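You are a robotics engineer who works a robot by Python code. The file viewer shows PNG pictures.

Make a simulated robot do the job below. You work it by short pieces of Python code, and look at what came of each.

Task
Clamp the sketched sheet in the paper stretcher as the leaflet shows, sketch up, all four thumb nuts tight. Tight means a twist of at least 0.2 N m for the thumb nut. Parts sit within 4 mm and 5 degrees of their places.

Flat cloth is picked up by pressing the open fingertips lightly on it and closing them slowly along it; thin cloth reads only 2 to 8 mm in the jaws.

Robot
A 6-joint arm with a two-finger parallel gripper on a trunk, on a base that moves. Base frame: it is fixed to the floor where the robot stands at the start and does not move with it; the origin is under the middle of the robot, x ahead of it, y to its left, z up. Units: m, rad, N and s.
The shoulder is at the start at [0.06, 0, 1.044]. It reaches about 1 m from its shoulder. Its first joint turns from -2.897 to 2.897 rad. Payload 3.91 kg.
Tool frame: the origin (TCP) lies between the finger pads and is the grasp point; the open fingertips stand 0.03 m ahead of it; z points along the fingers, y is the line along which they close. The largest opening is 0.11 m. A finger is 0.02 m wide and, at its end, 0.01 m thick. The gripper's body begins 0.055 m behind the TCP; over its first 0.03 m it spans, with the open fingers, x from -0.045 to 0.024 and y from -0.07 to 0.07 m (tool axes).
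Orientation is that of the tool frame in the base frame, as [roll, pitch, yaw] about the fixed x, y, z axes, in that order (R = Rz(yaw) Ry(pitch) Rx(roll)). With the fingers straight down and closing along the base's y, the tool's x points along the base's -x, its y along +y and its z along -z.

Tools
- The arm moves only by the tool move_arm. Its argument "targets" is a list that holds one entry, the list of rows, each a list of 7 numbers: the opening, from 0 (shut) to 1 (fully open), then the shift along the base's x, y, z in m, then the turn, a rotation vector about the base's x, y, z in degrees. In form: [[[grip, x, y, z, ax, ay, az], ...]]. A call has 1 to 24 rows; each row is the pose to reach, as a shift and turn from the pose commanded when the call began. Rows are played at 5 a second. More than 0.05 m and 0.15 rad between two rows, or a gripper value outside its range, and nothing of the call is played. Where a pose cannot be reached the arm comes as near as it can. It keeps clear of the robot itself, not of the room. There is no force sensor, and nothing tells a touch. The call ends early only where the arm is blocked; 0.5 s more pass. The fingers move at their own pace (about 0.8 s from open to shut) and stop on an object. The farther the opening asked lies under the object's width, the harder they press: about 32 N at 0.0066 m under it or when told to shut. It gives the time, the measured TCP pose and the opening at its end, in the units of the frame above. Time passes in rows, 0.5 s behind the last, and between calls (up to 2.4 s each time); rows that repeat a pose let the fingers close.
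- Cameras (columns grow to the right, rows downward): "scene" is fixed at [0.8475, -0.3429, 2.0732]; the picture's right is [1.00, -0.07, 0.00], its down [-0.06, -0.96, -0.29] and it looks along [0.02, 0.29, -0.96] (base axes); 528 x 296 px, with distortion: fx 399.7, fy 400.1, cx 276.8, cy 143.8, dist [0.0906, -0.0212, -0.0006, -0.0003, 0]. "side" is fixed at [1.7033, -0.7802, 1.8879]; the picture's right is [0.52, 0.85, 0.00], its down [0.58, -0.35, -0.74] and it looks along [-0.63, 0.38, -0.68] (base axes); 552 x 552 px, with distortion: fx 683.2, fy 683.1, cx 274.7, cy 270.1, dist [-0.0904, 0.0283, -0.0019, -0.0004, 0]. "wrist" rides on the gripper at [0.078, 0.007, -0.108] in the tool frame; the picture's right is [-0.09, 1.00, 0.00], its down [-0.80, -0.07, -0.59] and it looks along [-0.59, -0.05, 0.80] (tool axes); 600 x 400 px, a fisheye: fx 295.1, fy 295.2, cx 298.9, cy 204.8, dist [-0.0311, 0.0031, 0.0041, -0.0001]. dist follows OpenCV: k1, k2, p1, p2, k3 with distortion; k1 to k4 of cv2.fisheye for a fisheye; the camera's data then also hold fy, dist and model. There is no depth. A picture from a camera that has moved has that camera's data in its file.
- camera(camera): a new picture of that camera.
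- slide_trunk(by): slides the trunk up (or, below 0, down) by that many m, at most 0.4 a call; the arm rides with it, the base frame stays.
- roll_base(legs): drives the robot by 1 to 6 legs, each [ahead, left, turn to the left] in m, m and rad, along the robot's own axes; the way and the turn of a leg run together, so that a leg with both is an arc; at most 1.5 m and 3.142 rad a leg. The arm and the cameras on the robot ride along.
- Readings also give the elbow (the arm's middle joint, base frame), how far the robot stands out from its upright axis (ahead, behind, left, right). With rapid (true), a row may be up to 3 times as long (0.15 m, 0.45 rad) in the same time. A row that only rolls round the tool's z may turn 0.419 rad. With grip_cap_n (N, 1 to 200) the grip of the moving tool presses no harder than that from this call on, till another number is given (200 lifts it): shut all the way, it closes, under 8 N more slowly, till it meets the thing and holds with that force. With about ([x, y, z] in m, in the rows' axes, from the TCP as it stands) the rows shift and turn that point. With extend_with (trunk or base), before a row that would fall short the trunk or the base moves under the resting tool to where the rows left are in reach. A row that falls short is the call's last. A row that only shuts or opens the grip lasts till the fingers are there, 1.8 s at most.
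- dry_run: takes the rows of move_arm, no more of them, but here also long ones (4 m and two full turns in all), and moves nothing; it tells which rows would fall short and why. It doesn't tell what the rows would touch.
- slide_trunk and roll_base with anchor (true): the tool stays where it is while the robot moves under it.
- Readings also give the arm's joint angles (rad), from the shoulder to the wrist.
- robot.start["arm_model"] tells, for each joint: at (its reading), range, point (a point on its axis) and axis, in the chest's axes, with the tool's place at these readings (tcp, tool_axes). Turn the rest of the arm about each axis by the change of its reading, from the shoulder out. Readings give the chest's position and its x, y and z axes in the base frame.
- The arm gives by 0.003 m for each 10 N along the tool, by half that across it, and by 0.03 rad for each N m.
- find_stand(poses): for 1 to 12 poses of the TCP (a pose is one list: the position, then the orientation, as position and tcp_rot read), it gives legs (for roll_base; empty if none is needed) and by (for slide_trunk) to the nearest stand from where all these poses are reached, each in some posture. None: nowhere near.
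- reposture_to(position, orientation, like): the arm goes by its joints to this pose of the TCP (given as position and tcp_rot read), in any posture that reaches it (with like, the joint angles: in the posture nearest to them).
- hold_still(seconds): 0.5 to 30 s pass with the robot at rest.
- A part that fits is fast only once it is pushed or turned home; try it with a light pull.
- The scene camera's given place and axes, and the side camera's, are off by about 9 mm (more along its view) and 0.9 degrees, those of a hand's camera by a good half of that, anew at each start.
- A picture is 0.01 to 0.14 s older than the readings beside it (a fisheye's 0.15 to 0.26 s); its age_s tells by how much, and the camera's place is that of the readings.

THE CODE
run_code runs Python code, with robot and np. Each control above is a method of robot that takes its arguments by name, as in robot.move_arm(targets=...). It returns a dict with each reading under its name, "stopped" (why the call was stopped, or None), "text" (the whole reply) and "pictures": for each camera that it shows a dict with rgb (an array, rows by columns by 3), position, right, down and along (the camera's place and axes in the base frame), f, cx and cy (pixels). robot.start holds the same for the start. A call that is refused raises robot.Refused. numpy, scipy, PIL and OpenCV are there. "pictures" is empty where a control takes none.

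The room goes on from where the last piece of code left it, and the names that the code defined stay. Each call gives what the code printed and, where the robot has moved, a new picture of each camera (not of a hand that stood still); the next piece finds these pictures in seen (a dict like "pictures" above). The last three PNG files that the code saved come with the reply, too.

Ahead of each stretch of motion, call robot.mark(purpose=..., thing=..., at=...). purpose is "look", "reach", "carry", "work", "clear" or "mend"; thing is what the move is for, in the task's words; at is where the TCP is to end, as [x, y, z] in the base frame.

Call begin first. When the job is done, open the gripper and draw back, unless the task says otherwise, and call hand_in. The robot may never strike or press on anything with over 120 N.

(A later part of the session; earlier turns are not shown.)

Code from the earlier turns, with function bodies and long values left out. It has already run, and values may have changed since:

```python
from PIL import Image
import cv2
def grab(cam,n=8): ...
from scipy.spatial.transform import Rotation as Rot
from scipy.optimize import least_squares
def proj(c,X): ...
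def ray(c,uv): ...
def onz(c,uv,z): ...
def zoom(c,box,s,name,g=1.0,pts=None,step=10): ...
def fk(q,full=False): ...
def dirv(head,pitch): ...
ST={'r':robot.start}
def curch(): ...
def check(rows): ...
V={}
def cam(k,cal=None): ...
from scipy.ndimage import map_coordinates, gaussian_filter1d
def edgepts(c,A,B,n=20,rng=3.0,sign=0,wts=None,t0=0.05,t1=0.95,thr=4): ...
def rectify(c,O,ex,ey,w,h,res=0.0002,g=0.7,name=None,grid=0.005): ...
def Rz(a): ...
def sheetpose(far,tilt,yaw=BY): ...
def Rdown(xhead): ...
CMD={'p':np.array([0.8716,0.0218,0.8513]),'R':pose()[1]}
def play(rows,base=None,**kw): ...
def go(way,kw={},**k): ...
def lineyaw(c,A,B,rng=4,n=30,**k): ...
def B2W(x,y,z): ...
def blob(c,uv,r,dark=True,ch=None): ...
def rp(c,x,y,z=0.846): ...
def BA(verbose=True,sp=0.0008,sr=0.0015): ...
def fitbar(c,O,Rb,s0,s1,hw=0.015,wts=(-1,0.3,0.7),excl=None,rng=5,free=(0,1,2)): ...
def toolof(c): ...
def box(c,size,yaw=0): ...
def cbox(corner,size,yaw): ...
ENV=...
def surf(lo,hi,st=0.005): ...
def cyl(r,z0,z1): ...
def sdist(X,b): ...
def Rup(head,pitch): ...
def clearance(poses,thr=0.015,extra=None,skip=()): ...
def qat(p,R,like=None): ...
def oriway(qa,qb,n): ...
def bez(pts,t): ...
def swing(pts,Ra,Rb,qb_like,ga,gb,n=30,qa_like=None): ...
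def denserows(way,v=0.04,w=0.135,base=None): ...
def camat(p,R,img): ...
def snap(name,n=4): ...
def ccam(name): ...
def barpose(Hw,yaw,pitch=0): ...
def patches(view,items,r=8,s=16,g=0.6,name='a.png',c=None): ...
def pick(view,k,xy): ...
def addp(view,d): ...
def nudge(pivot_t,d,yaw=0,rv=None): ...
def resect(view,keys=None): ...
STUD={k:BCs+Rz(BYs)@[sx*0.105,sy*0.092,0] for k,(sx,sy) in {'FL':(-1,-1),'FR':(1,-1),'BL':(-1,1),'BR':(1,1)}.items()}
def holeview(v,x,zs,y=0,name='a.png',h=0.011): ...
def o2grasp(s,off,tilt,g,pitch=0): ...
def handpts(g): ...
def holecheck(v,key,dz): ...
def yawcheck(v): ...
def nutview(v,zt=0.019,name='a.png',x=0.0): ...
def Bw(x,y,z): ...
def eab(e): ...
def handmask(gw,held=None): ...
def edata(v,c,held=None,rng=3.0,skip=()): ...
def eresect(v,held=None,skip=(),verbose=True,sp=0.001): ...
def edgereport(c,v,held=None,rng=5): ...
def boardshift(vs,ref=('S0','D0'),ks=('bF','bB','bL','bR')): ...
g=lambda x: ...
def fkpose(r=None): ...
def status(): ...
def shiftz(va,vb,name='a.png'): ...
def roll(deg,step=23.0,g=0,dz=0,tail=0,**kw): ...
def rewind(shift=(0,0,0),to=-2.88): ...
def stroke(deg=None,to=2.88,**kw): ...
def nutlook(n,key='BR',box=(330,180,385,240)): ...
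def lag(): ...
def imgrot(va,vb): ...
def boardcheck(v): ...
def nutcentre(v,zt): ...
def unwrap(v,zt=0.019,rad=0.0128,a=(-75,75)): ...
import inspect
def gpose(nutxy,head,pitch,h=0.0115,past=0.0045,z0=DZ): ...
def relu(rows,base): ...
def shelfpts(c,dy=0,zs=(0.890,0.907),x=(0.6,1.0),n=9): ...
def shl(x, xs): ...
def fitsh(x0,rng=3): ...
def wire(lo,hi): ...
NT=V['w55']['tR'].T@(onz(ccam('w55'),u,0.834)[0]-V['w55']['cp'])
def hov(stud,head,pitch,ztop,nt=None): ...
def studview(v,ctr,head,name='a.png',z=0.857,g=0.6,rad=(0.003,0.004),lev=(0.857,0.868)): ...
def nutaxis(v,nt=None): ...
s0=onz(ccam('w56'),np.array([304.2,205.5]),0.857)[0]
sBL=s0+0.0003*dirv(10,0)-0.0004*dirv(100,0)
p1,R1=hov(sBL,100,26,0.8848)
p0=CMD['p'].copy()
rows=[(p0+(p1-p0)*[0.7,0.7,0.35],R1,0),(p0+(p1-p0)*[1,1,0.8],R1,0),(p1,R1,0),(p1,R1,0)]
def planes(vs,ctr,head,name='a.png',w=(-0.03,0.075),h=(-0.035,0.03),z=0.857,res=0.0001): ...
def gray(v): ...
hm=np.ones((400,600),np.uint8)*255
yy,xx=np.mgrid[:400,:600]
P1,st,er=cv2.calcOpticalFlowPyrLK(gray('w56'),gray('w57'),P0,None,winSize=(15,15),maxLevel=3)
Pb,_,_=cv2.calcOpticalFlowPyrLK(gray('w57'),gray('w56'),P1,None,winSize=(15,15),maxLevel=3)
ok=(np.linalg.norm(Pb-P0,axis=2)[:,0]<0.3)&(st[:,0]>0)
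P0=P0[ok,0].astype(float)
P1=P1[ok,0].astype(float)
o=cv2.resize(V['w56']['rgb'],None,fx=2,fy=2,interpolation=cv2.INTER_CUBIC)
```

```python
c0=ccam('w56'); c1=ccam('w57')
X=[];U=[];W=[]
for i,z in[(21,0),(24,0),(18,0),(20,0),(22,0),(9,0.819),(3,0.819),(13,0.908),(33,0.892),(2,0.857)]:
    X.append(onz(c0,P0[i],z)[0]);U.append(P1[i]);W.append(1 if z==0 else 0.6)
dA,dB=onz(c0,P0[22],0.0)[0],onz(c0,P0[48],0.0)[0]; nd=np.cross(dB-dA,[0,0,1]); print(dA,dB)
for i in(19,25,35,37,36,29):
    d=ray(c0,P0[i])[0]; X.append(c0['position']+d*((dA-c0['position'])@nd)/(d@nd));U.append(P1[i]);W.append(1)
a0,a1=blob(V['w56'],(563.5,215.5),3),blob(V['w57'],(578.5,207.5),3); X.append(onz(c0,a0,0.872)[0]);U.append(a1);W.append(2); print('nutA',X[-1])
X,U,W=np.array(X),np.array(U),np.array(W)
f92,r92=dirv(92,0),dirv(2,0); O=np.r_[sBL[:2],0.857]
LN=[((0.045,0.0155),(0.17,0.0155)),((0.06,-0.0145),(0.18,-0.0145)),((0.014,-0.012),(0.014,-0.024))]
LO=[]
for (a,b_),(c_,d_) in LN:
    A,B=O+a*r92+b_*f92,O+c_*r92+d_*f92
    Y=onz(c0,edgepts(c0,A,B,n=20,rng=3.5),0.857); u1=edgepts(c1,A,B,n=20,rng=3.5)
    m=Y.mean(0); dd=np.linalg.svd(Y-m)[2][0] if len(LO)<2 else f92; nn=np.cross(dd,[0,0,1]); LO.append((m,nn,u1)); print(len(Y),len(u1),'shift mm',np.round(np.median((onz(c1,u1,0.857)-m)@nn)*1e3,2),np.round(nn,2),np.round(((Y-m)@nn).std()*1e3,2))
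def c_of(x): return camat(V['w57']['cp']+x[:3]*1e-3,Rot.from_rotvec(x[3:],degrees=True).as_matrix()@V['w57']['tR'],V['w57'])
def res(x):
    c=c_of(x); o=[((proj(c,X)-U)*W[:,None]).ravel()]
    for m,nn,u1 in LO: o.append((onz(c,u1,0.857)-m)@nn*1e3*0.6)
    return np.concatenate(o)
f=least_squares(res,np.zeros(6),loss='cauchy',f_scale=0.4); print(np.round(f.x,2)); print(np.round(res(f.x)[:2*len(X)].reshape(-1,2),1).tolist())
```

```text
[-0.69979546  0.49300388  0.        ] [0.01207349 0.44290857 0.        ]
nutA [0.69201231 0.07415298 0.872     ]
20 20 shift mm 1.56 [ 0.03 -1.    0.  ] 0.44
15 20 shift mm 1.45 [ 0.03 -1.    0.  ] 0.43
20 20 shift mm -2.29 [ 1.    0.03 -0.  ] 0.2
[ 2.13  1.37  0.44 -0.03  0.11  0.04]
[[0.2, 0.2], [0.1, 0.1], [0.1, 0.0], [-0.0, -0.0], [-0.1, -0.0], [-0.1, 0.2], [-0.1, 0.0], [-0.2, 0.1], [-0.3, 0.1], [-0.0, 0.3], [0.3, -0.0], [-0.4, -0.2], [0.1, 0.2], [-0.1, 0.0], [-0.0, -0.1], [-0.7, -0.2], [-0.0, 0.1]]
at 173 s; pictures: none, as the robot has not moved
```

```python
def track(v,vref,Xr,Ur,Wr,LNS,x0=None):
    """pose correction (mm, deg) of view v; Ur = pixels of Xr in vref; LNS=[(A,B,m,nn)] lines on bar plane"""
    U1,st,_=cv2.calcOpticalFlowPyrLK(gray(vref),gray(v),Ur.astype(np.float32).reshape(-1,1,2),None,winSize=(13,13),maxLevel=3); U1=U1[:,0].astype(float)
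    co=lambda x: camat(V[v]['cp']+x[:3]*1e-3,Rot.from_rotvec(x[3:],degrees=True).as_matrix()@V[v]['tR'],V[v])
    x=np.zeros(6) if x0 is None else x0
    for it in range(3):
        L=[(m,nn,edgepts(co(x),A,B,n=20,rng=3.0)) for A,B,m,nn in LNS] if it else []
        def res(x):
            c=co(x); return np.concatenate([((proj(c,Xr)-U1)*Wr[:,None]).ravel()]+[(onz(c,u,m[2])-m)@nn*1e3*0.6 for m,nn,u in L if len(u)]+[x[3:]*1.0])
        x=least_squares(res,x,loss='cauchy',f_scale=0.4).x
    r_=res(x); print(v,'corr',np.round(x,2),'med res %.2f'%np.median(np.abs(r_)),[len(l[2]) for l in L])
    Rn=Rot.from_rotvec(x[3:],degrees=True).as_matrix()@V[v]['tR']
    return V[v]['cp']+x[:3]*1e-3+Rn@NT
LNS=[(O+a*r92+b_*f92,O+c_*r92+d_*f92,m,nn) for ((a,b_),(c_,d_)),(m,nn,_) in zip(LN,LO)]
TR=('w57',X,U,W,LNS)
n57=track('w57',*TR); d=(sBL-n57)*[1,1,0]; print(d*1e3)
p1=CMD['p']+d+[0,0,-0.0008]
play([(p1,CMD['R'],0)]*2); snap('w58',8)
n58=track('w58',*TR); print('off',np.round((n58-sBL)*1e3,2))
```

```text
w57 corr [ 2.3   1.41  0.33 -0.01  0.12  0.05] med res 0.08 [20, 20, 18]
[-2.18351483 -1.33508269 -0.        ]
{'stopped': None, 'time': 173.0, 'position': [0.4828, 0.0426, 0.8919], 'tcp_rot': [-3.14, -1.112, 1.746], 'grip_width': 0.0245, 'joint angles': [-1.386, 1.03, 0.0, 1.628, -2.48, 0.7, -0.321], 'robot x, y, heading': [0.8172, -0.5561, 0.817]}
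miss cam [ 0.29 -0.19  0.31 -0.31 -0.07  0.05] reading [-0.7 -1.3 -2.3]
w58 corr [ 3.17  1.85  0.89 -0.14  0.17  0.15] med res 0.12 [20, 20, 20]
off [ 0.89  0.42 27.73]
at 173 s; pictures: scene, wrist, side
```

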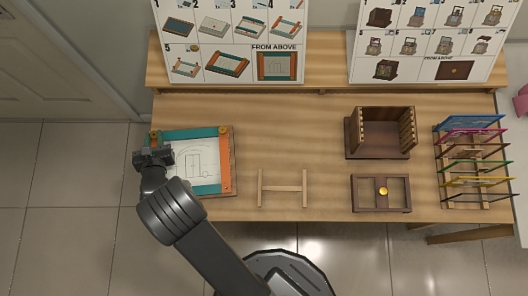

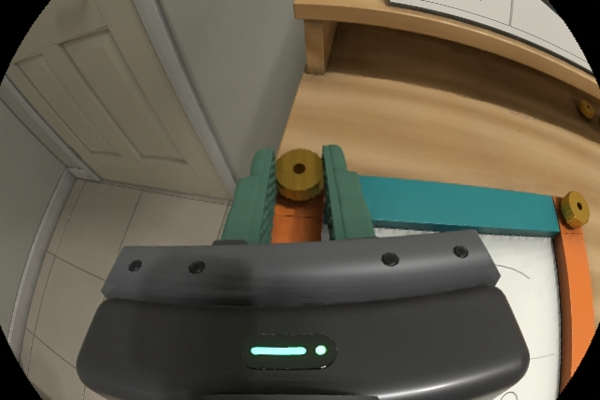

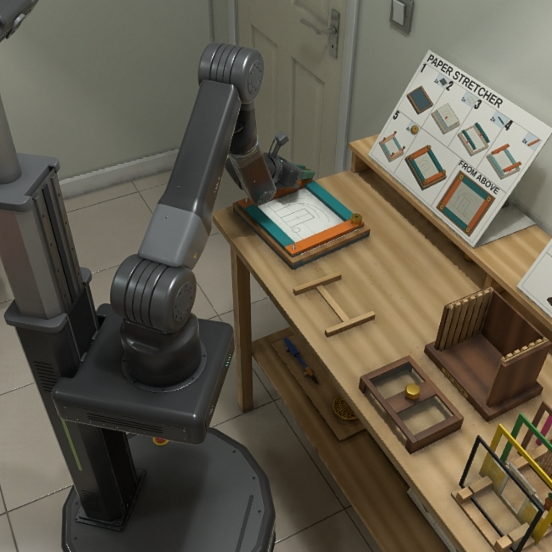

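```python
p1=CMD['p']+(sBL-n58)*[1,1,0]; R1=CMD['R']
rows=[(p1+[0,0,-0.0004],R1,0),(p1+[0,0,-0.0015],R1,0),(p1+[0,0,-0.003],R1,0),(p1+[0,0,-0.0045],R1,0),(p1+[0,0,-0.0058],R1,0),(p1+[0,0,-0.0058],R1,0)]
play(rows); snap('w59',8); V['D59']=grab('side',4)
n59=track('w59',*TR,x0=np.array([3,1.8,0.8,0,0,0.])); print('off',np.round((n59-sBL)*1e3,2),'nut top',round(n59[2],4),blob(V['w59'],(298.5,168.3),8)); status()
zoom(V['w59'],(230,130,370,250),8,'a.png',0.6,step=20)
```

```text
{'stopped': None, 'time': 174.3, 'position': [0.4824, 0.042, 0.8925], 'tcp_rot': [-3.139, -1.124, 1.743], 'grip_width': 0.0245, 'joint angles': [-1.388, 1.037, 0.0, 1.627, -2.484, 0.714, -0.316], 'robot x, y, heading': [0.8172, -0.5561, 0.817]}
miss cam [-1.45 -0.18  4.41  0.39  0.14  0.14] reading [-0.2 -1.5  4.1]
w59 corr [ 2.61  0.76  5.42 -0.09  0.11  0.08] med res 0.08 [20, 20, 20]
off [-0.6  -0.95 26.75] nut top 0.8838 [298.68677589 168.24078073]
cmd z 0.8884 fk-cmd [-1.5 -1.7  2.8] fk rot [ 0.25 -0.01  0.11]
at 174 s; pictures: scene, wrist, side, a.png
```

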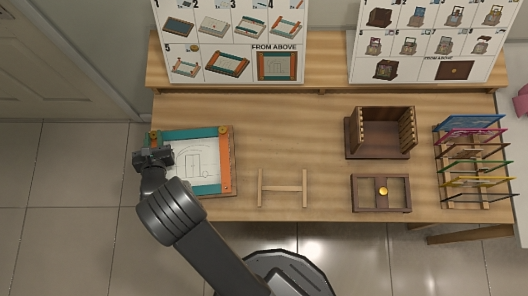

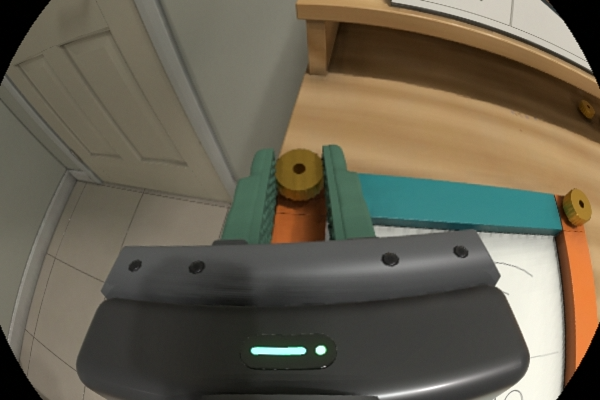

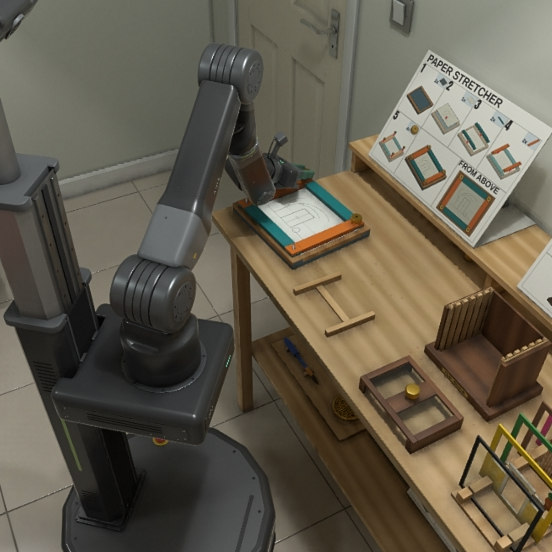

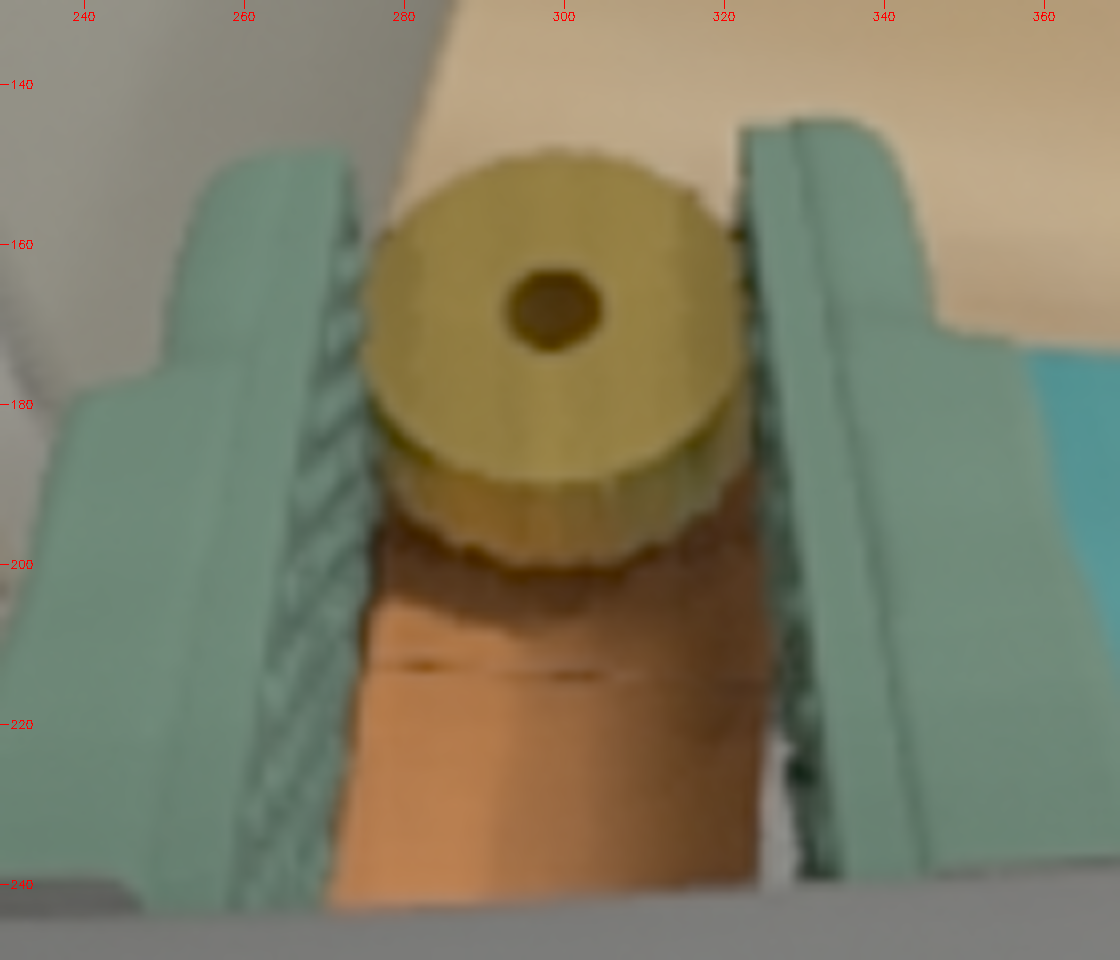

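```python
robot.mark(purpose='mend',thing='thumb nut',at=[float(x) for x in CMD['p']+[0.0008,0.0005,0]])
p0=CMD['p'].copy(); d=np.array([0.0008,0.0005,0])
rows=[(p0+[0,0,0.0045],R1,0),(p0+d+[0,0,0.005],R1,0),(p0+d+[0,0,0.004],R1,0),(p0+d+[0,0,0.003],R1,0),(p0+d+[0,0,0.002],R1,0)]
play(rows); snap('w60',8)
n60=track('w60',*TR,x0=np.array([3,1.8,0.8,0,0,0.])); print('off',np.round((n60-sBL)*1e3,2),'nut top',round(n60[2],4)); status()
```

```text
{'stopped': None, 'time': 175.6, 'position': [0.4831, 0.0448, 0.8903], 'tcp_rot': [-3.139, -1.111, 1.743], 'grip_width': 0.0245, 'joint angles': [-1.382, 1.037, 0.0, 1.627, -2.487, 0.7, -0.316], 'robot x, y, heading': [0.8172, -0.5561, 0.817]}
miss cam [-0.85  0.88  0.37 -0.37 -0.    0.14] reading [-0.3  0.8 -0.1]
w60 corr [ 3.06  1.66  1.36 -0.02  0.11  0.09] med res 0.09 [20, 20, 20]
off [ 0.68  0.31 24.42] nut top 0.8814
cmd z 0.8904 fk-cmd [-0.7 -0.3 -3.1] fk rot [-0.53 -0.13  0.14]
at 176 s; pictures: scene, wrist, side
```

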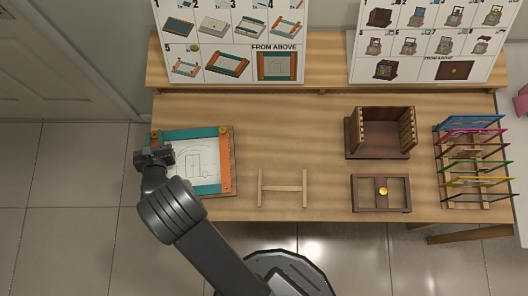

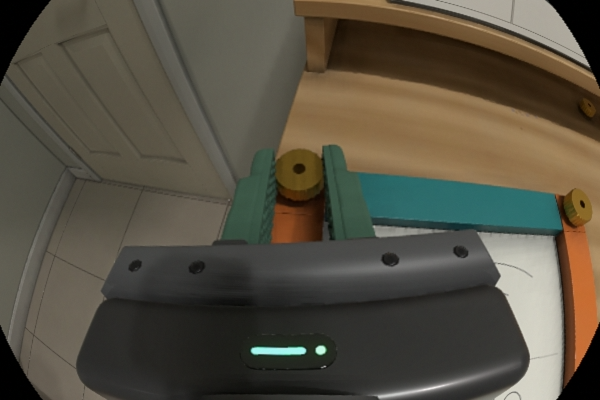

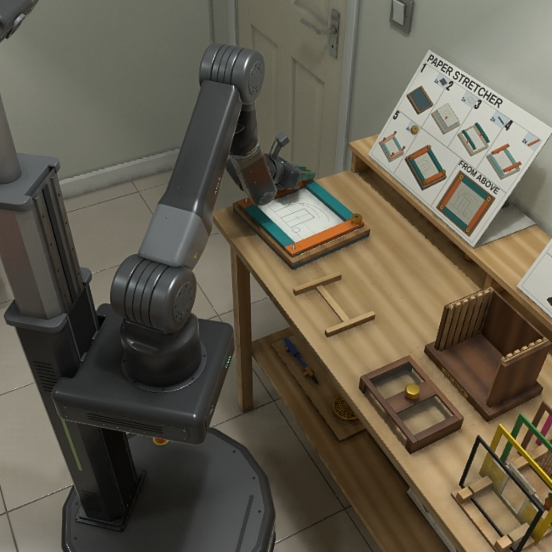

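```python
p0=CMD['p'].copy()
robot.mark(purpose='carry',thing='thumb nut',at=[float(x) for x in p0+[0,0,-0.004]])
play([(p0+[-0.0001,0,-0.0015],R1,0),(p0+[-0.0002,0,-0.003],R1,0),(p0+[-0.0002,0,-0.0042],R1,0)]); snap('w61',8)
n61=track('w61',*TR,x0=np.array([3,1.8,0.8,0,0,0.])); print('off',np.round((n61-sBL)*1e3,2),'nut top',round(n61[2],4),blob(V['w61'],(298.5,168.3),8)); status()
```

```text
{'stopped': None, 'time': 176.5, 'position': [0.4835, 0.0443, 0.8846], 'tcp_rot': [3.141, -1.11, 1.746], 'grip_width': 0.0247, 'joint angles': [-1.382, 1.045, 0.0, 1.623, -2.489, 0.705, -0.312], 'robot x, y, heading': [0.8172, -0.5561, 0.817]}
miss cam [-0.51 -0.32 -0.46 -0.37 -0.06  0.12] reading [ 0.3  0.3 -1.6]
w61 corr [3.19 1.79 2.07 0.05 0.21 0.11] med res 0.13 [20, 20, 12]
off [ 0.6   0.46 20.97] nut top 0.878 [298.67875651 168.19459936]
cmd z 0.8862 fk-cmd [-1.   0.4 -2.2] fk rot [-0.45 -0.11  0.07]
at 177 s; pictures: scene, wrist, side
```

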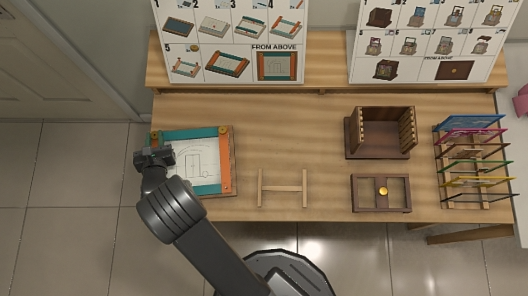

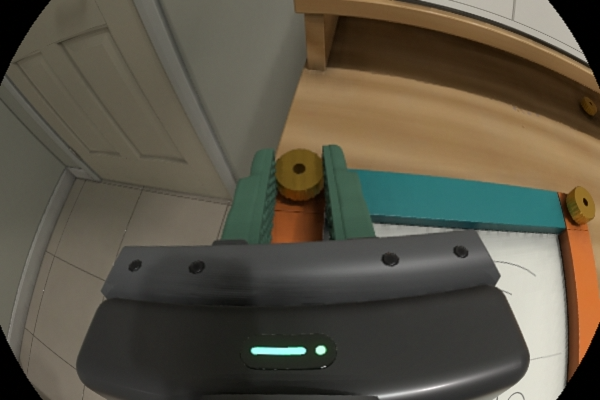

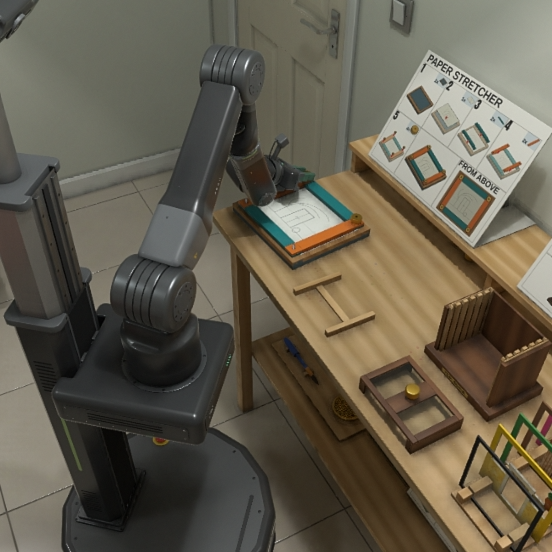

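```python
aBL=CMD['p']+CMD['R']@NT; print('nut axis CMD',aBL)
ENV['nutBL']=box([aBL[0]-0.013,aBL[1]-0.013,0.857],[aBL[0]+0.013,aBL[1]+0.013,0.878]) if False else ENV['nutBR']
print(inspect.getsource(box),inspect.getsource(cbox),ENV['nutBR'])
def downq(p,j7=-2.88):
    q=qat(p,Rdown(0),np.array([-1.3,1.0,0,1.2,0,1.0,0.5]))
    hd=np.degrees(q[6]-j7); q[6]=j7; R=Rdown(hd); return qat(p,R,q),R,hd
pD=np.r_[aBL[:2]+[0.0005,0.0],0.895]
qD,RD,hd=downq(pD); print(np.round(qD,2),hd)
```

```text
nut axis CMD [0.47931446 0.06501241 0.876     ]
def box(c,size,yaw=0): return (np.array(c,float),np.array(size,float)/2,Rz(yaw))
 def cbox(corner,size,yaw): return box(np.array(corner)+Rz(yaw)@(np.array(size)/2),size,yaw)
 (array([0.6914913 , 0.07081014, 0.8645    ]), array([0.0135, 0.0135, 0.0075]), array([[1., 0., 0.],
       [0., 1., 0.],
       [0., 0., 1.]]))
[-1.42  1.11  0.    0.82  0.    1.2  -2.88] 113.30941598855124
at 177 s; pictures: none, as the robot has not moved
```

```python
ENV['nutBL']=box([0.4805,0.065,0.8675],[0.027,0.027,0.021])
pD=np.array([0.4805,0.065,0.8955]); qD,RD,hd=downq(pD)
G2=0.038/0.11
p0,R0=CMD['p'].copy(),CMD['R'].copy(); up=p0+[0,0,0.024]; top=pD+[0,0,0.028]
def swing2(pts,Ra,Rb,qb_like,ga,gb,n=30,dip=0.0):
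    qa=qat(pts[0],Ra); qb=qat(pts[-1],Rb,qb_like); ch=curch(); out=[]
    for t in np.linspace(0,1,n+1)[1:]:
        q=qa+(qb-qa)*t; q[5]-=dip*np.sin(np.pi*t)
        out.append((bez(pts,t),ch[1]@fk(q)[1],ga+(gb-ga)*t))
    out[-1]=(out[-1][0],Rb,gb); return out
for dip in(0,0.3):
    way=[(up,R0,G2)]+swing2([up,up+[0,0,0.02],top+[0,0,0.025],top],R0,RD,qD,G2,G2,n=40,dip=dip)+[(pD,RD,G2)]
    g_=ST['g']; ST['g']=G2; rows=denserows(way,0.02,0.14,(p0,R0)); ST['g']=g_
    check(rows); print(clearance(rows,0.02))
print(robot.dry_run(targets=[relu(rows[:24],(p0,R0))])['text'])
```

```text
rows 18 end q [-1.42  1.11  0.82  0.    1.2  -2.88] err 0.0000 step 0.24 minJ6 0.70
{('fing', 'studBL'): 12.8, ('fing', 'bars'): 8.5, ('fing', 'nutBL'): 2.0}
rows 14 end q [-1.42  1.11  0.82  0.    1.2  -2.88] err 0.0000 step 0.35 minJ6 0.69
{('fing', 'studBL'): 12.8, ('fing', 'bars'): 8.5, ('fing', 'nutBL'): 2.0}
every row is in reach
at 177 s; pictures: scene, wrist, side
```

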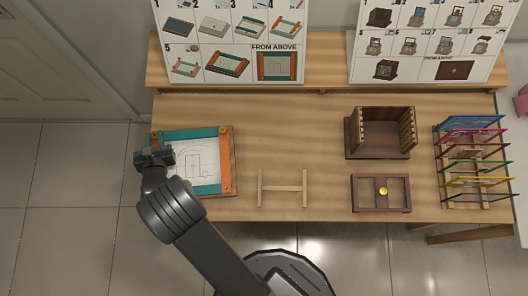

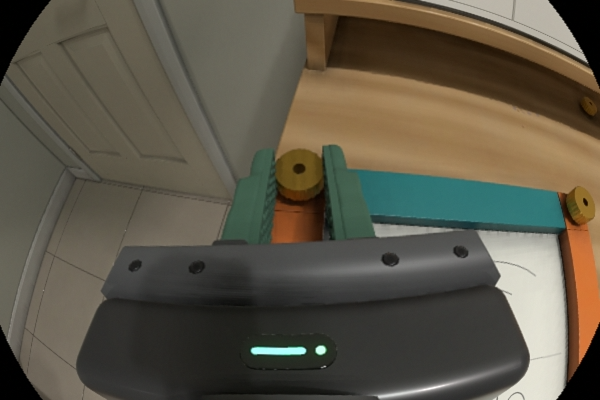

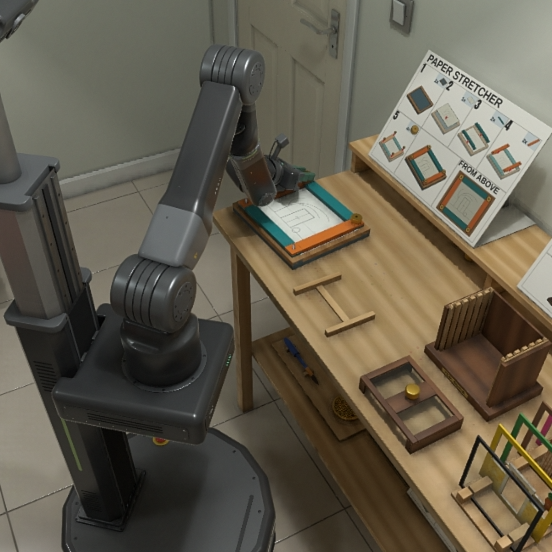

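```python
robot.mark(purpose='clear',thing='thumb nut',at=[float(x) for x in up])
play([(p0,R0,G2),(p0+[0,0,0.008],R0,G2),(up,R0,G2)])
way=swing2([up,up+[0,0,0.02],top+[0,0,0.025],top],R0,RD,qD,G2,G2,n=40,dip=0.05)
rows=denserows(way,0.02,0.14)+[(pD+[0,0,0.019],RD,G2),(pD+[0,0,0.008],RD,G2),(pD,RD,G2),(pD,RD,G2)]
if check(rows)<1e-3:
    robot.mark(purpose='reach',thing='thumb nut',at=[float(x) for x in pD])
    play(rows); snap('w62',6); V['D62']=grab('side',4)
    def nutoff(v,ztop):
        c=V[v]; zt=c['cp'][2]-ztop; t=nutcentre(v,zt); w_=c['cR']@t; print(v,'nut in tool',np.round(t*1e3,2),'shift',np.round(w_[:2]*1e3,2)); return np.r_[w_[:2],0]
    nutoff('w62',0.8775); nutview('w62',zt=0.018)
```

```text
{'stopped': None, 'time': 177.8, 'position': [0.4826, 0.0429, 0.9088], 'tcp_rot': [3.134, -1.116, 1.753], 'grip_width': 0.0385, 'joint angles': [-1.386, 0.998, 0.0, 1.637, -2.463, 0.686, -0.346], 'robot x, y, heading': [0.8172, -0.5561, 0.817]}
miss cam [-0.02  0.05 -0.17  0.01 -0.13  0.16] reading [-0.6 -1.1 -1.4]
rows 19 end q [-1.42  1.11  0.82  0.    1.2  -2.88] err 0.0000 step 0.25 minJ6 0.74
{'stopped': None, 'time': 181.9, 'position': [0.4815, 0.064, 0.8967], 'tcp_rot': [3.139, 0.002, 1.975], 'grip_width': 0.0385, 'joint angles': [-1.422, 1.115, 0.0, 0.822, -0.003, 1.206, -2.875], 'robot x, y, heading': [0.8172, -0.5561, 0.817]}
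miss cam [ 0.91  1.88  1.14  0.03 -0.18  0.02] reading [ 1.  -1.   1.2]
w62 nut in tool [ 2.45 -2.39 18.  ] shift [-3.16  1.3 ]
at 182 s; pictures: scene, wrist, side, a.png
```

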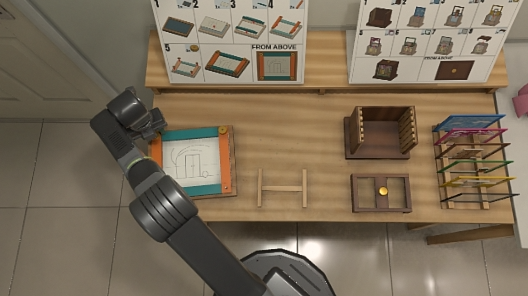

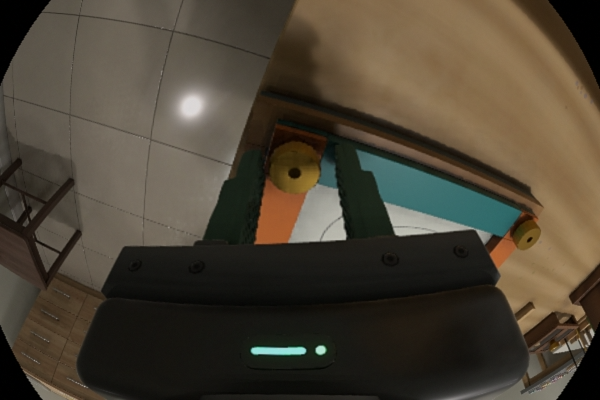

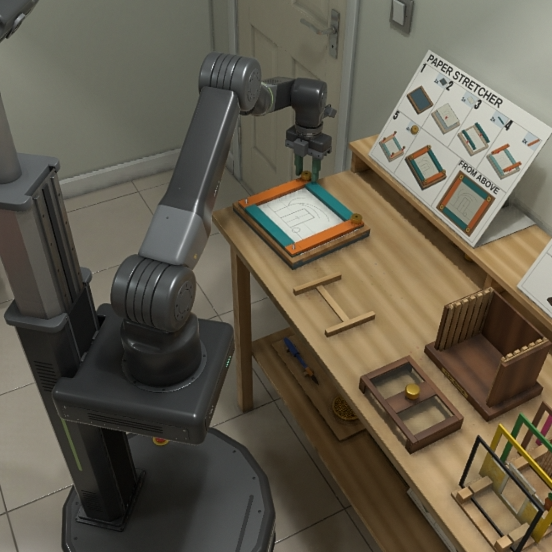

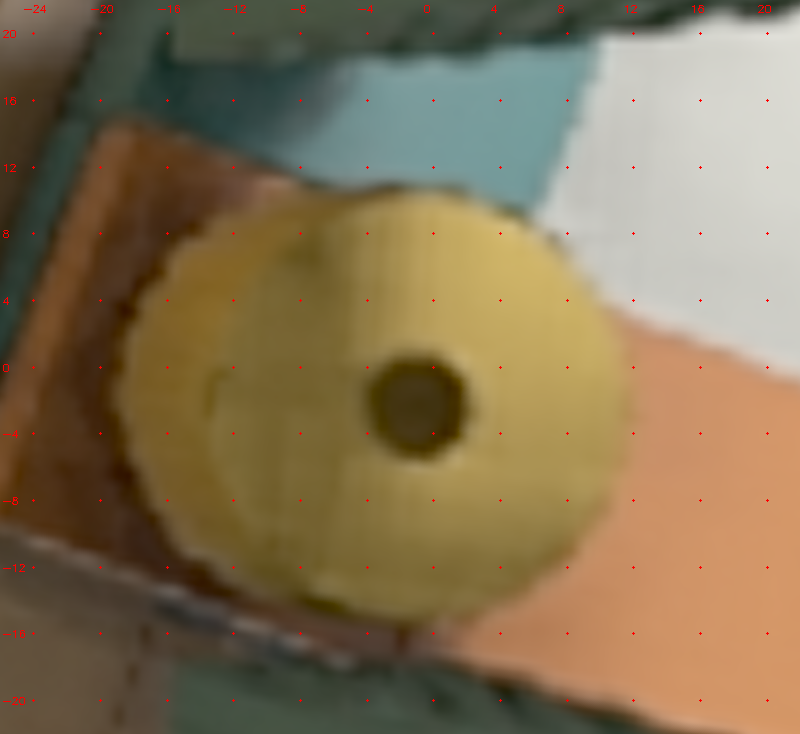

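```python
def nutcentre(v,zt):
    tc=camat(np.zeros(3),np.eye(3),V[v]); r_=0.0001
    o=rectify(tc,[0,0,zt],[1,0,0],[0,1,0],(-0.009,0.009),(-0.009,0.009),res=r_,g=1.0,grid=0).astype(np.float32).sum(2)
    lo=np.percentile(o,3); ctr=np.array(np.unravel_index(np.argmin(cv2.blur(o,(45,45),borderType=cv2.BORDER_REPLICATE)),o.shape))[::-1].astype(float)
    for it in range(3):
        an=np.linspace(0,2*np.pi,36,endpoint=False); rr=np.arange(10,52,0.5); P=[]
        for a in an:
            pr=map_coordinates(o,[ctr[1]+rr*np.sin(a),ctr[0]+rr*np.cos(a)],order=1,mode='nearest'); th=(pr[:14].mean()+pr[-12:].mean())/2
            i=np.argmax(pr>th); P.append(ctr+rr[i]*np.array([np.cos(a),np.sin(a)]))
        P=np.array(P); ctr=least_squares(lambda x:np.linalg.norm(P-x[:2],axis=1)-x[2],np.r_[ctr,30],loss='cauchy').x[:2]
    return np.array([-0.009+ctr[0]*r_,0.009-ctr[1]*r_,zt])
robot.hold_still(seconds=0.5); snap('w62b',6)
for v,zt in(('w41',0.878),('w42',0.8775),('w43',0.877),('w45',0.876),('w47',0.874),('w49',0.873),('w53',0.872),('w62',0.8775),('w62b',0.8775)):
    if 'cp' in V[v]: nutoff(v,zt)
lag(); status()
```

```text
w41 nut in tool [-3.0e-02 -1.0e-02  1.7e+01] shift [-0.02  0.03]
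w42 nut in tool [ 0.32 -0.03 16.5 ] shift [-0.23 -0.23]
w43 nut in tool [ 0.49  0.3  16.2 ] shift [-0.06  0.57]
w45 nut in tool [ 0.56  0.03 16.7 ] shift [-0.31  0.46]
w47 nut in tool [ 0.35 -0.02 16.5 ] shift [-0.23  0.27]
w49 nut in tool [ 0.54  0.16 18.5 ] shift [-0.19  0.53]
w53 nut in tool [ 0.19 -0.04 19.5 ] shift [-0.14  0.14]
w62 nut in tool [ 0.94 -2.35 18.  ] shift [-2.54 -0.06]
w62b nut in tool [ 0.7  -1.61 18.  ] shift [-1.76  0.01]
lag [ 0.01 -0.11 -0.04]
cmd z 0.8955 fk-cmd [-1.  -0.8 -0.9] fk rot [-0.1  -0.34 -0.04]
at 182 s; pictures: scene, wrist, side
```

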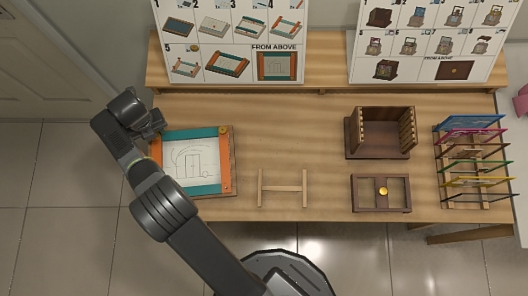

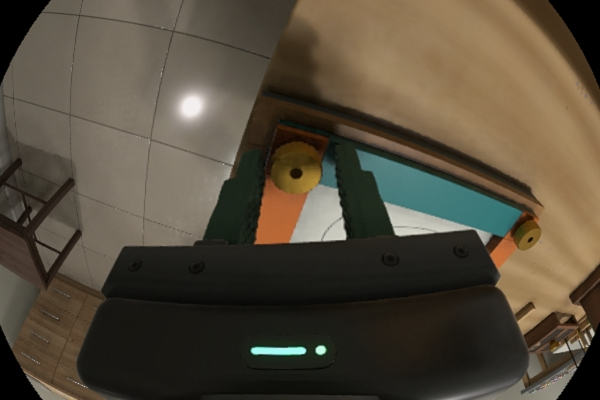

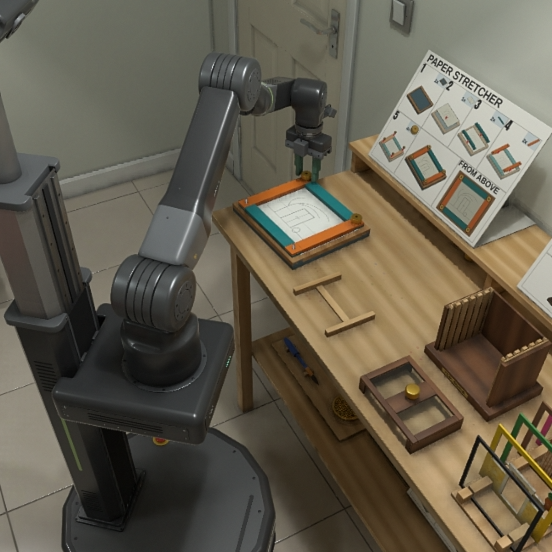

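```python
def stroke2(deg=None,to=2.9,dz=-0.001,pre=None,**kw):
    deg=deg or np.degrees(to-ST['r']['joint angles'][6]); p,R=CMD['p'].copy(),CMD['R'].copy(); n=int(np.ceil(deg/23.8))
    rows=[]
    if pre is not None: p=p+np.array(pre); rows+=[(p,R,ST['g'])]
    if ST['g']>0: rows+=[(p,R,0)]
    rows+=[(p+[0,0,dz*min(1,(i+2)/n)],Rz(-deg*(i+1)/n)@R,0) for i in range(n)]
    r=play(rows,**kw); status(); return r
robot.mark(purpose='work',thing='thumb nut',at=[0.479,0.0649,0.8915])
stroke2(pre=(-0.0015,-0.0001,0),dz=-0.0015); lag()
snap('w63',6); V['D63']=grab('side',4); nutoff('w63',0.8765); nutview('w63',zt=0.0175); boardcheck('D63')
u=proj(cam('D30'),STUD['BL']+[0,0,0.006])[0]; print(u,[np.round(blob(V[d],u,2.2),2) for d in('D62','D63')])
```

```text
{'stopped': None, 'time': 186.4, 'position': [0.4811, 0.0624, 0.8937], 'tcp_rot': [-3.141, 0.012, 2.481], 'grip_width': 0.0248, 'joint angles': [-1.422, 1.122, 0.0, 0.813, 0.0, 1.215, 2.902], 'robot x, y, heading': [0.8172, -0.5561, 0.817]}
miss cam [ 1.61  0.07  0.86 -0.48 -0.31 -0.08] reading [ 2.1 -2.5 -0.3]
cmd z 0.8940 fk-cmd [ 0.3 -1.2 -1. ] fk rot [-0.48 -0.43 -0.22]
lag [-0.08 -0.23 -0.22]
w63 nut in tool [ 1.3  -0.02 17.5 ] shift [-1.04  0.77]
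board edges (start: bF 1.5 1.0, bR 2.9 1.4): ['bF 1.7 2.4', 'bR 2.8 2.7']
[306.26874962 174.02260828] [array([305.69, 172.88]), array([305.88, 173.49])]
at 186 s; pictures: scene, wrist, side, a.png
```

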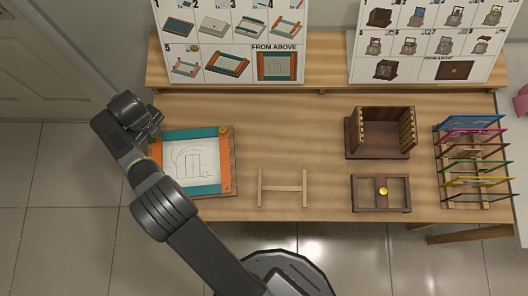

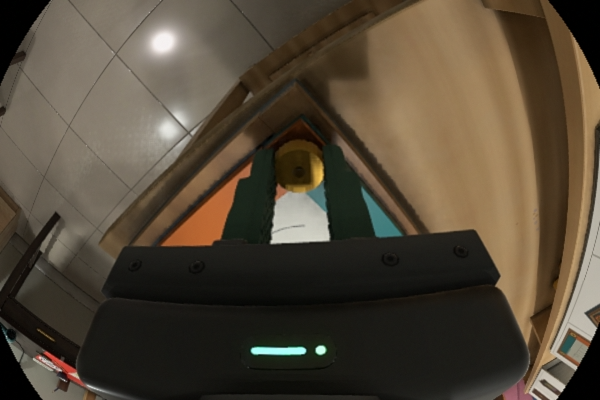

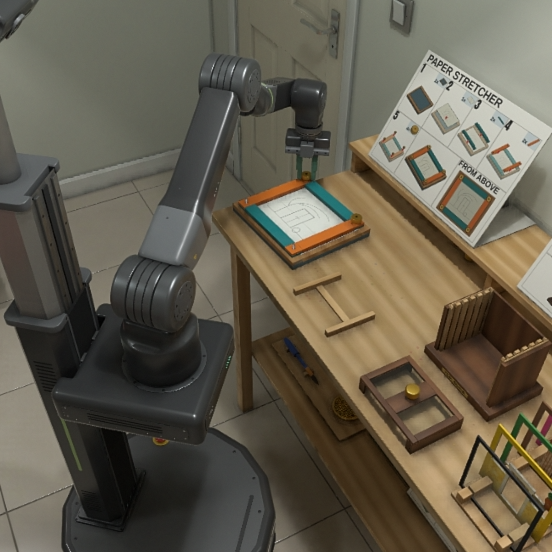

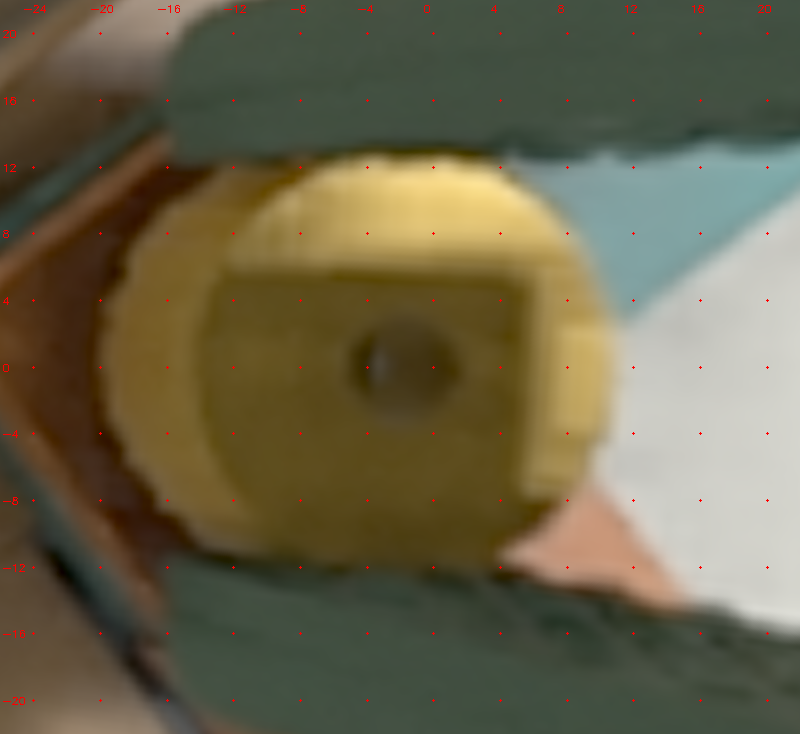

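```python
rewind(to=-2.9); snap('w64',6); nutoff('w64',0.876); nutview('w64',zt=0.018); status()
V['D64']=grab('side',4); print(np.round(blob(V['D64'],u,2.2),2))
```

```text
{'stopped': None, 'time': 190.5, 'position': [0.4789, 0.0641, 0.8924], 'tcp_rot': [3.138, 0.004, 2.007], 'grip_width': 0.0334, 'joint angles': [-1.422, 1.122, 0.0, 0.815, -0.002, 1.204, -2.904], 'robot x, y, heading': [0.8172, -0.5561, 0.817]}
miss cam [-0.12  1.52 -0.32 -0.08 -0.17  0.17] reading [-0.1 -0.8 -1.6]
w64 nut in tool [-1.35 -0.09 18.  ] shift [ 0.49 -1.27]
cmd z 0.8940 fk-cmd [-0.9  0.8 -2.1] fk rot [-0.05 -0.23  0.06]
[305.67 173.21]
at 191 s; pictures: scene, wrist, side, a.png
```

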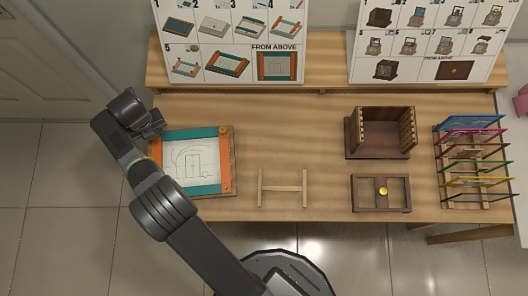

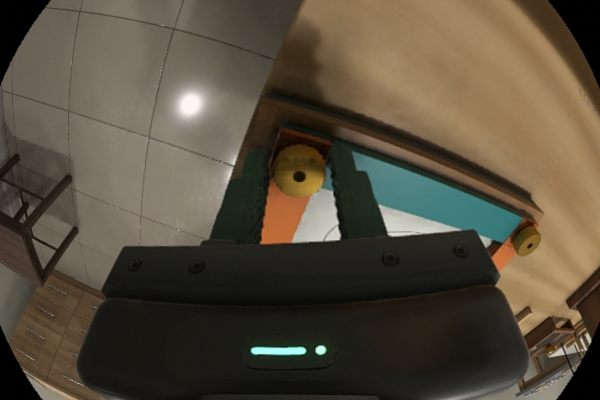

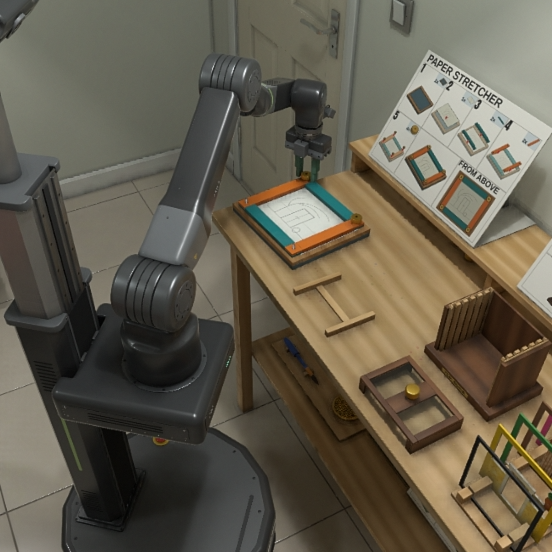

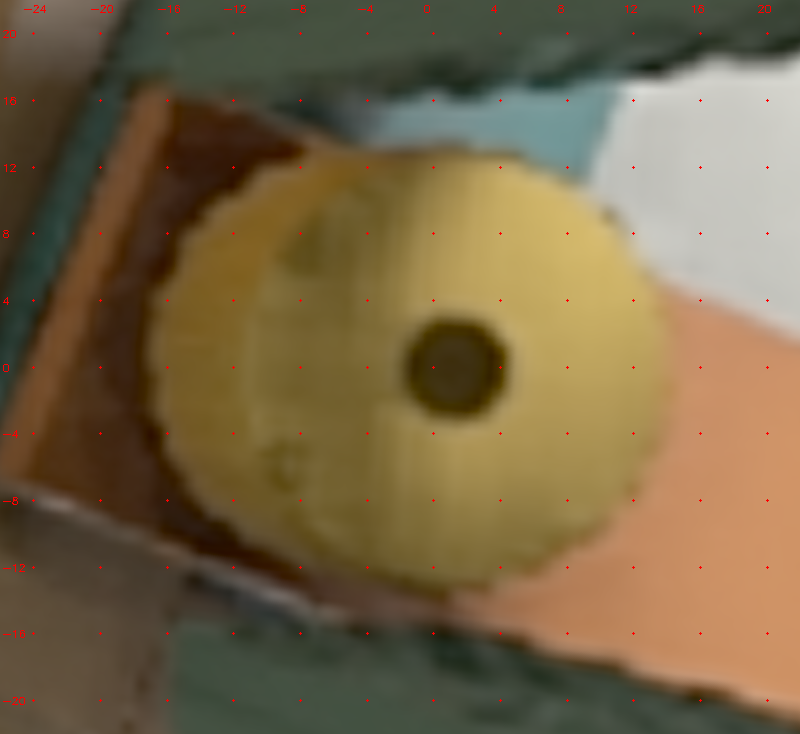

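```python
stroke2(pre=(0.0005,-0.0011,0.0003),dz=-0.001); lag()
snap('w65',6); V['D65']=grab('side',4); nutoff('w65',0.8755); nutview('w65',zt=0.0175); boardcheck('D65'); print(np.round(blob(V['D65'],u,2.2),2))
```

```text
{'stopped': None, 'time': 194.6, 'position': [0.4796, 0.0634, 0.8939], 'tcp_rot': [-3.141, 0.001, 2.481], 'grip_width': 0.0247, 'joint angles': [-1.422, 1.121, 0.0, 0.819, 0.002, 1.203, 2.901], 'robot x, y, heading': [0.8172, -0.556, 0.817]}
miss cam [ 0.27  0.79  1.3  -0.25  0.03  0.03] reading [ 0.1 -0.4  0.6]
cmd z 0.8933 fk-cmd [-1.2  0.4 -2.2] fk rot [-0.27 -0.13 -0.08]
lag [ 0.03 -0.12 -0.08]
w65 nut in tool [-0.28  0.15 17.8 ] shift [ 0.31 -0.05]
board edges (start: bF 1.5 1.0, bR 2.9 1.4): ['bF 1.7 2.3', 'bR 2.5 2.6']
[305.78 173.51]
at 195 s; pictures: scene, wrist, side, a.png
```

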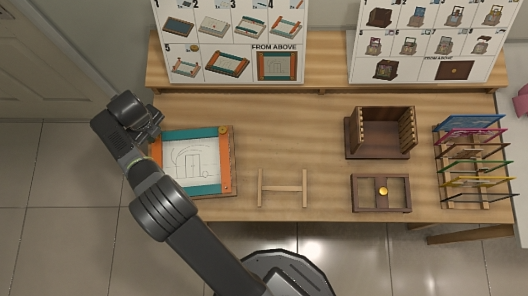

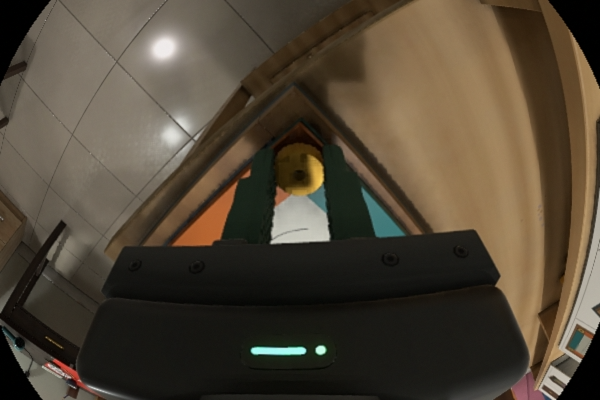

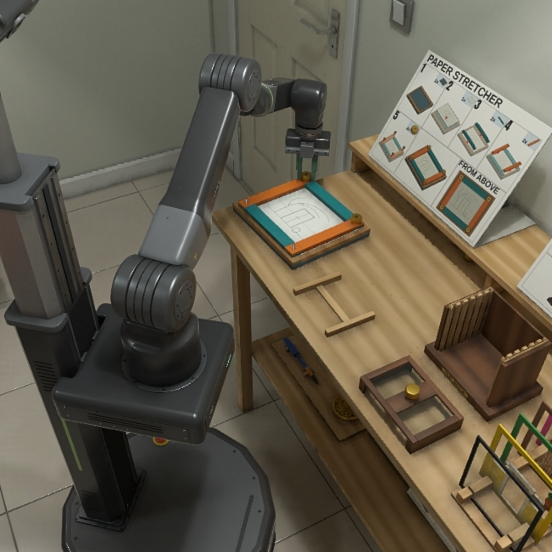

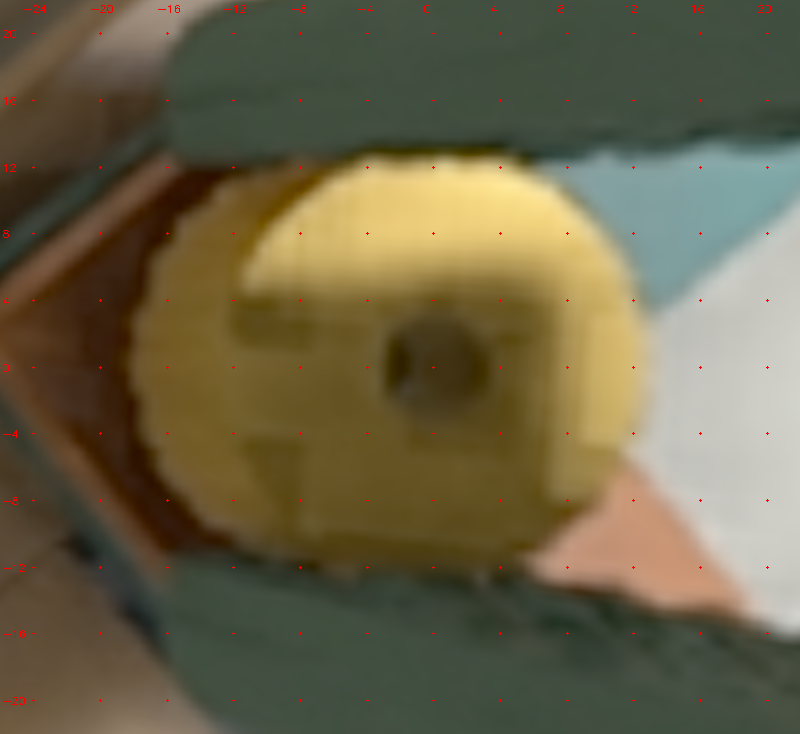

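```python
for i in range(2):
    rewind(to=-2.9); stroke2(dz=-0.0008); l=lag()
    V['D66']=grab('side',4); print(np.round(blob(V['D66'],u,2.2),2))
    if l>0.15: break
snap('w66',6); nutoff('w66',0.8735); nutview('w66',zt=0.018); boardcheck('D66')
```

```text
{'stopped': None, 'time': 198.7, 'position': [0.4787, 0.0644, 0.8932], 'tcp_rot': [-3.139, 0.003, 2.009], 'grip_width': 0.0337, 'joint angles': [-1.421, 1.119, 0.0, 0.822, 0.005, 1.203, -2.909], 'robot x, y, heading': [0.8172, -0.5561, 0.817]}
miss cam [ 1.24  1.15 -0.21 -0.23  0.22  0.34] reading [-0.8  0.6 -0.1]
{'stopped': None, 'time': 202.6, 'position': [0.4791, 0.0629, 0.8919], 'tcp_rot': [-3.14, 0.005, 2.47], 'grip_width': 0.0252, 'joint angles': [-1.422, 1.121, 0.0, 0.824, 0.002, 1.199, 2.913], 'robot x, y, heading': [0.8172, -0.5561, 0.817]}
miss cam [ 0.33  0.42 -0.19 -0.17 -0.04 -0.14] reading [-0.4 -0.9 -0.6]
cmd z 0.8925 fk-cmd [ 0.4  1.1 -2.1] fk rot [-0.33 -0.18 -0.31]
lag [-0.14 -0.29 -0.31]
[305.83 174.02]
{'stopped': None, 'time': 206.4, 'position': [0.4792, 0.0627, 0.8916], 'tcp_rot': [-3.141, 0.007, 2.005], 'grip_width': 0.0343, 'joint angles': [-1.424, 1.122, 0.0, 0.82, 0.0, 1.204, -2.904], 'robot x, y, heading': [0.8172, -0.5561, 0.817]}
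miss cam [ 0.18 -0.44 -1.52 -0.28 -0.25  0.15] reading [-0.3 -1.1 -0.9]
{'stopped': None, 'time': 210.3, 'position': [0.4808, 0.0624, 0.8903], 'tcp_rot': [3.141, 0.006, 2.482], 'grip_width': 0.0255, 'joint angles': [-1.424, 1.122, 0.0, 0.822, 0.0, 1.201, 2.902], 'robot x, y, heading': [0.8172, -0.5561, 0.817]}
miss cam [ 0.75 -0.68 -0.46 -0.3  -0.26 -0.11] reading [ 1.3 -1.4 -1.4]
cmd z 0.8917 fk-cmd [-0.4  0.5 -1. ] fk rot [-0.29 -0.28 -0.04]
lag [-0.11 -0.12 -0.04]
[305.82 174.4 ]
w66 nut in tool [ 0.99  0.   18.2 ] shift [-0.79  0.61]
board edges (start: bF 1.5 1.0, bR 2.9 1.4): ['bF 1.5 2.5', 'bR 2.6 3.0']
at 210 s; pictures: scene, wrist, side, a.png
```

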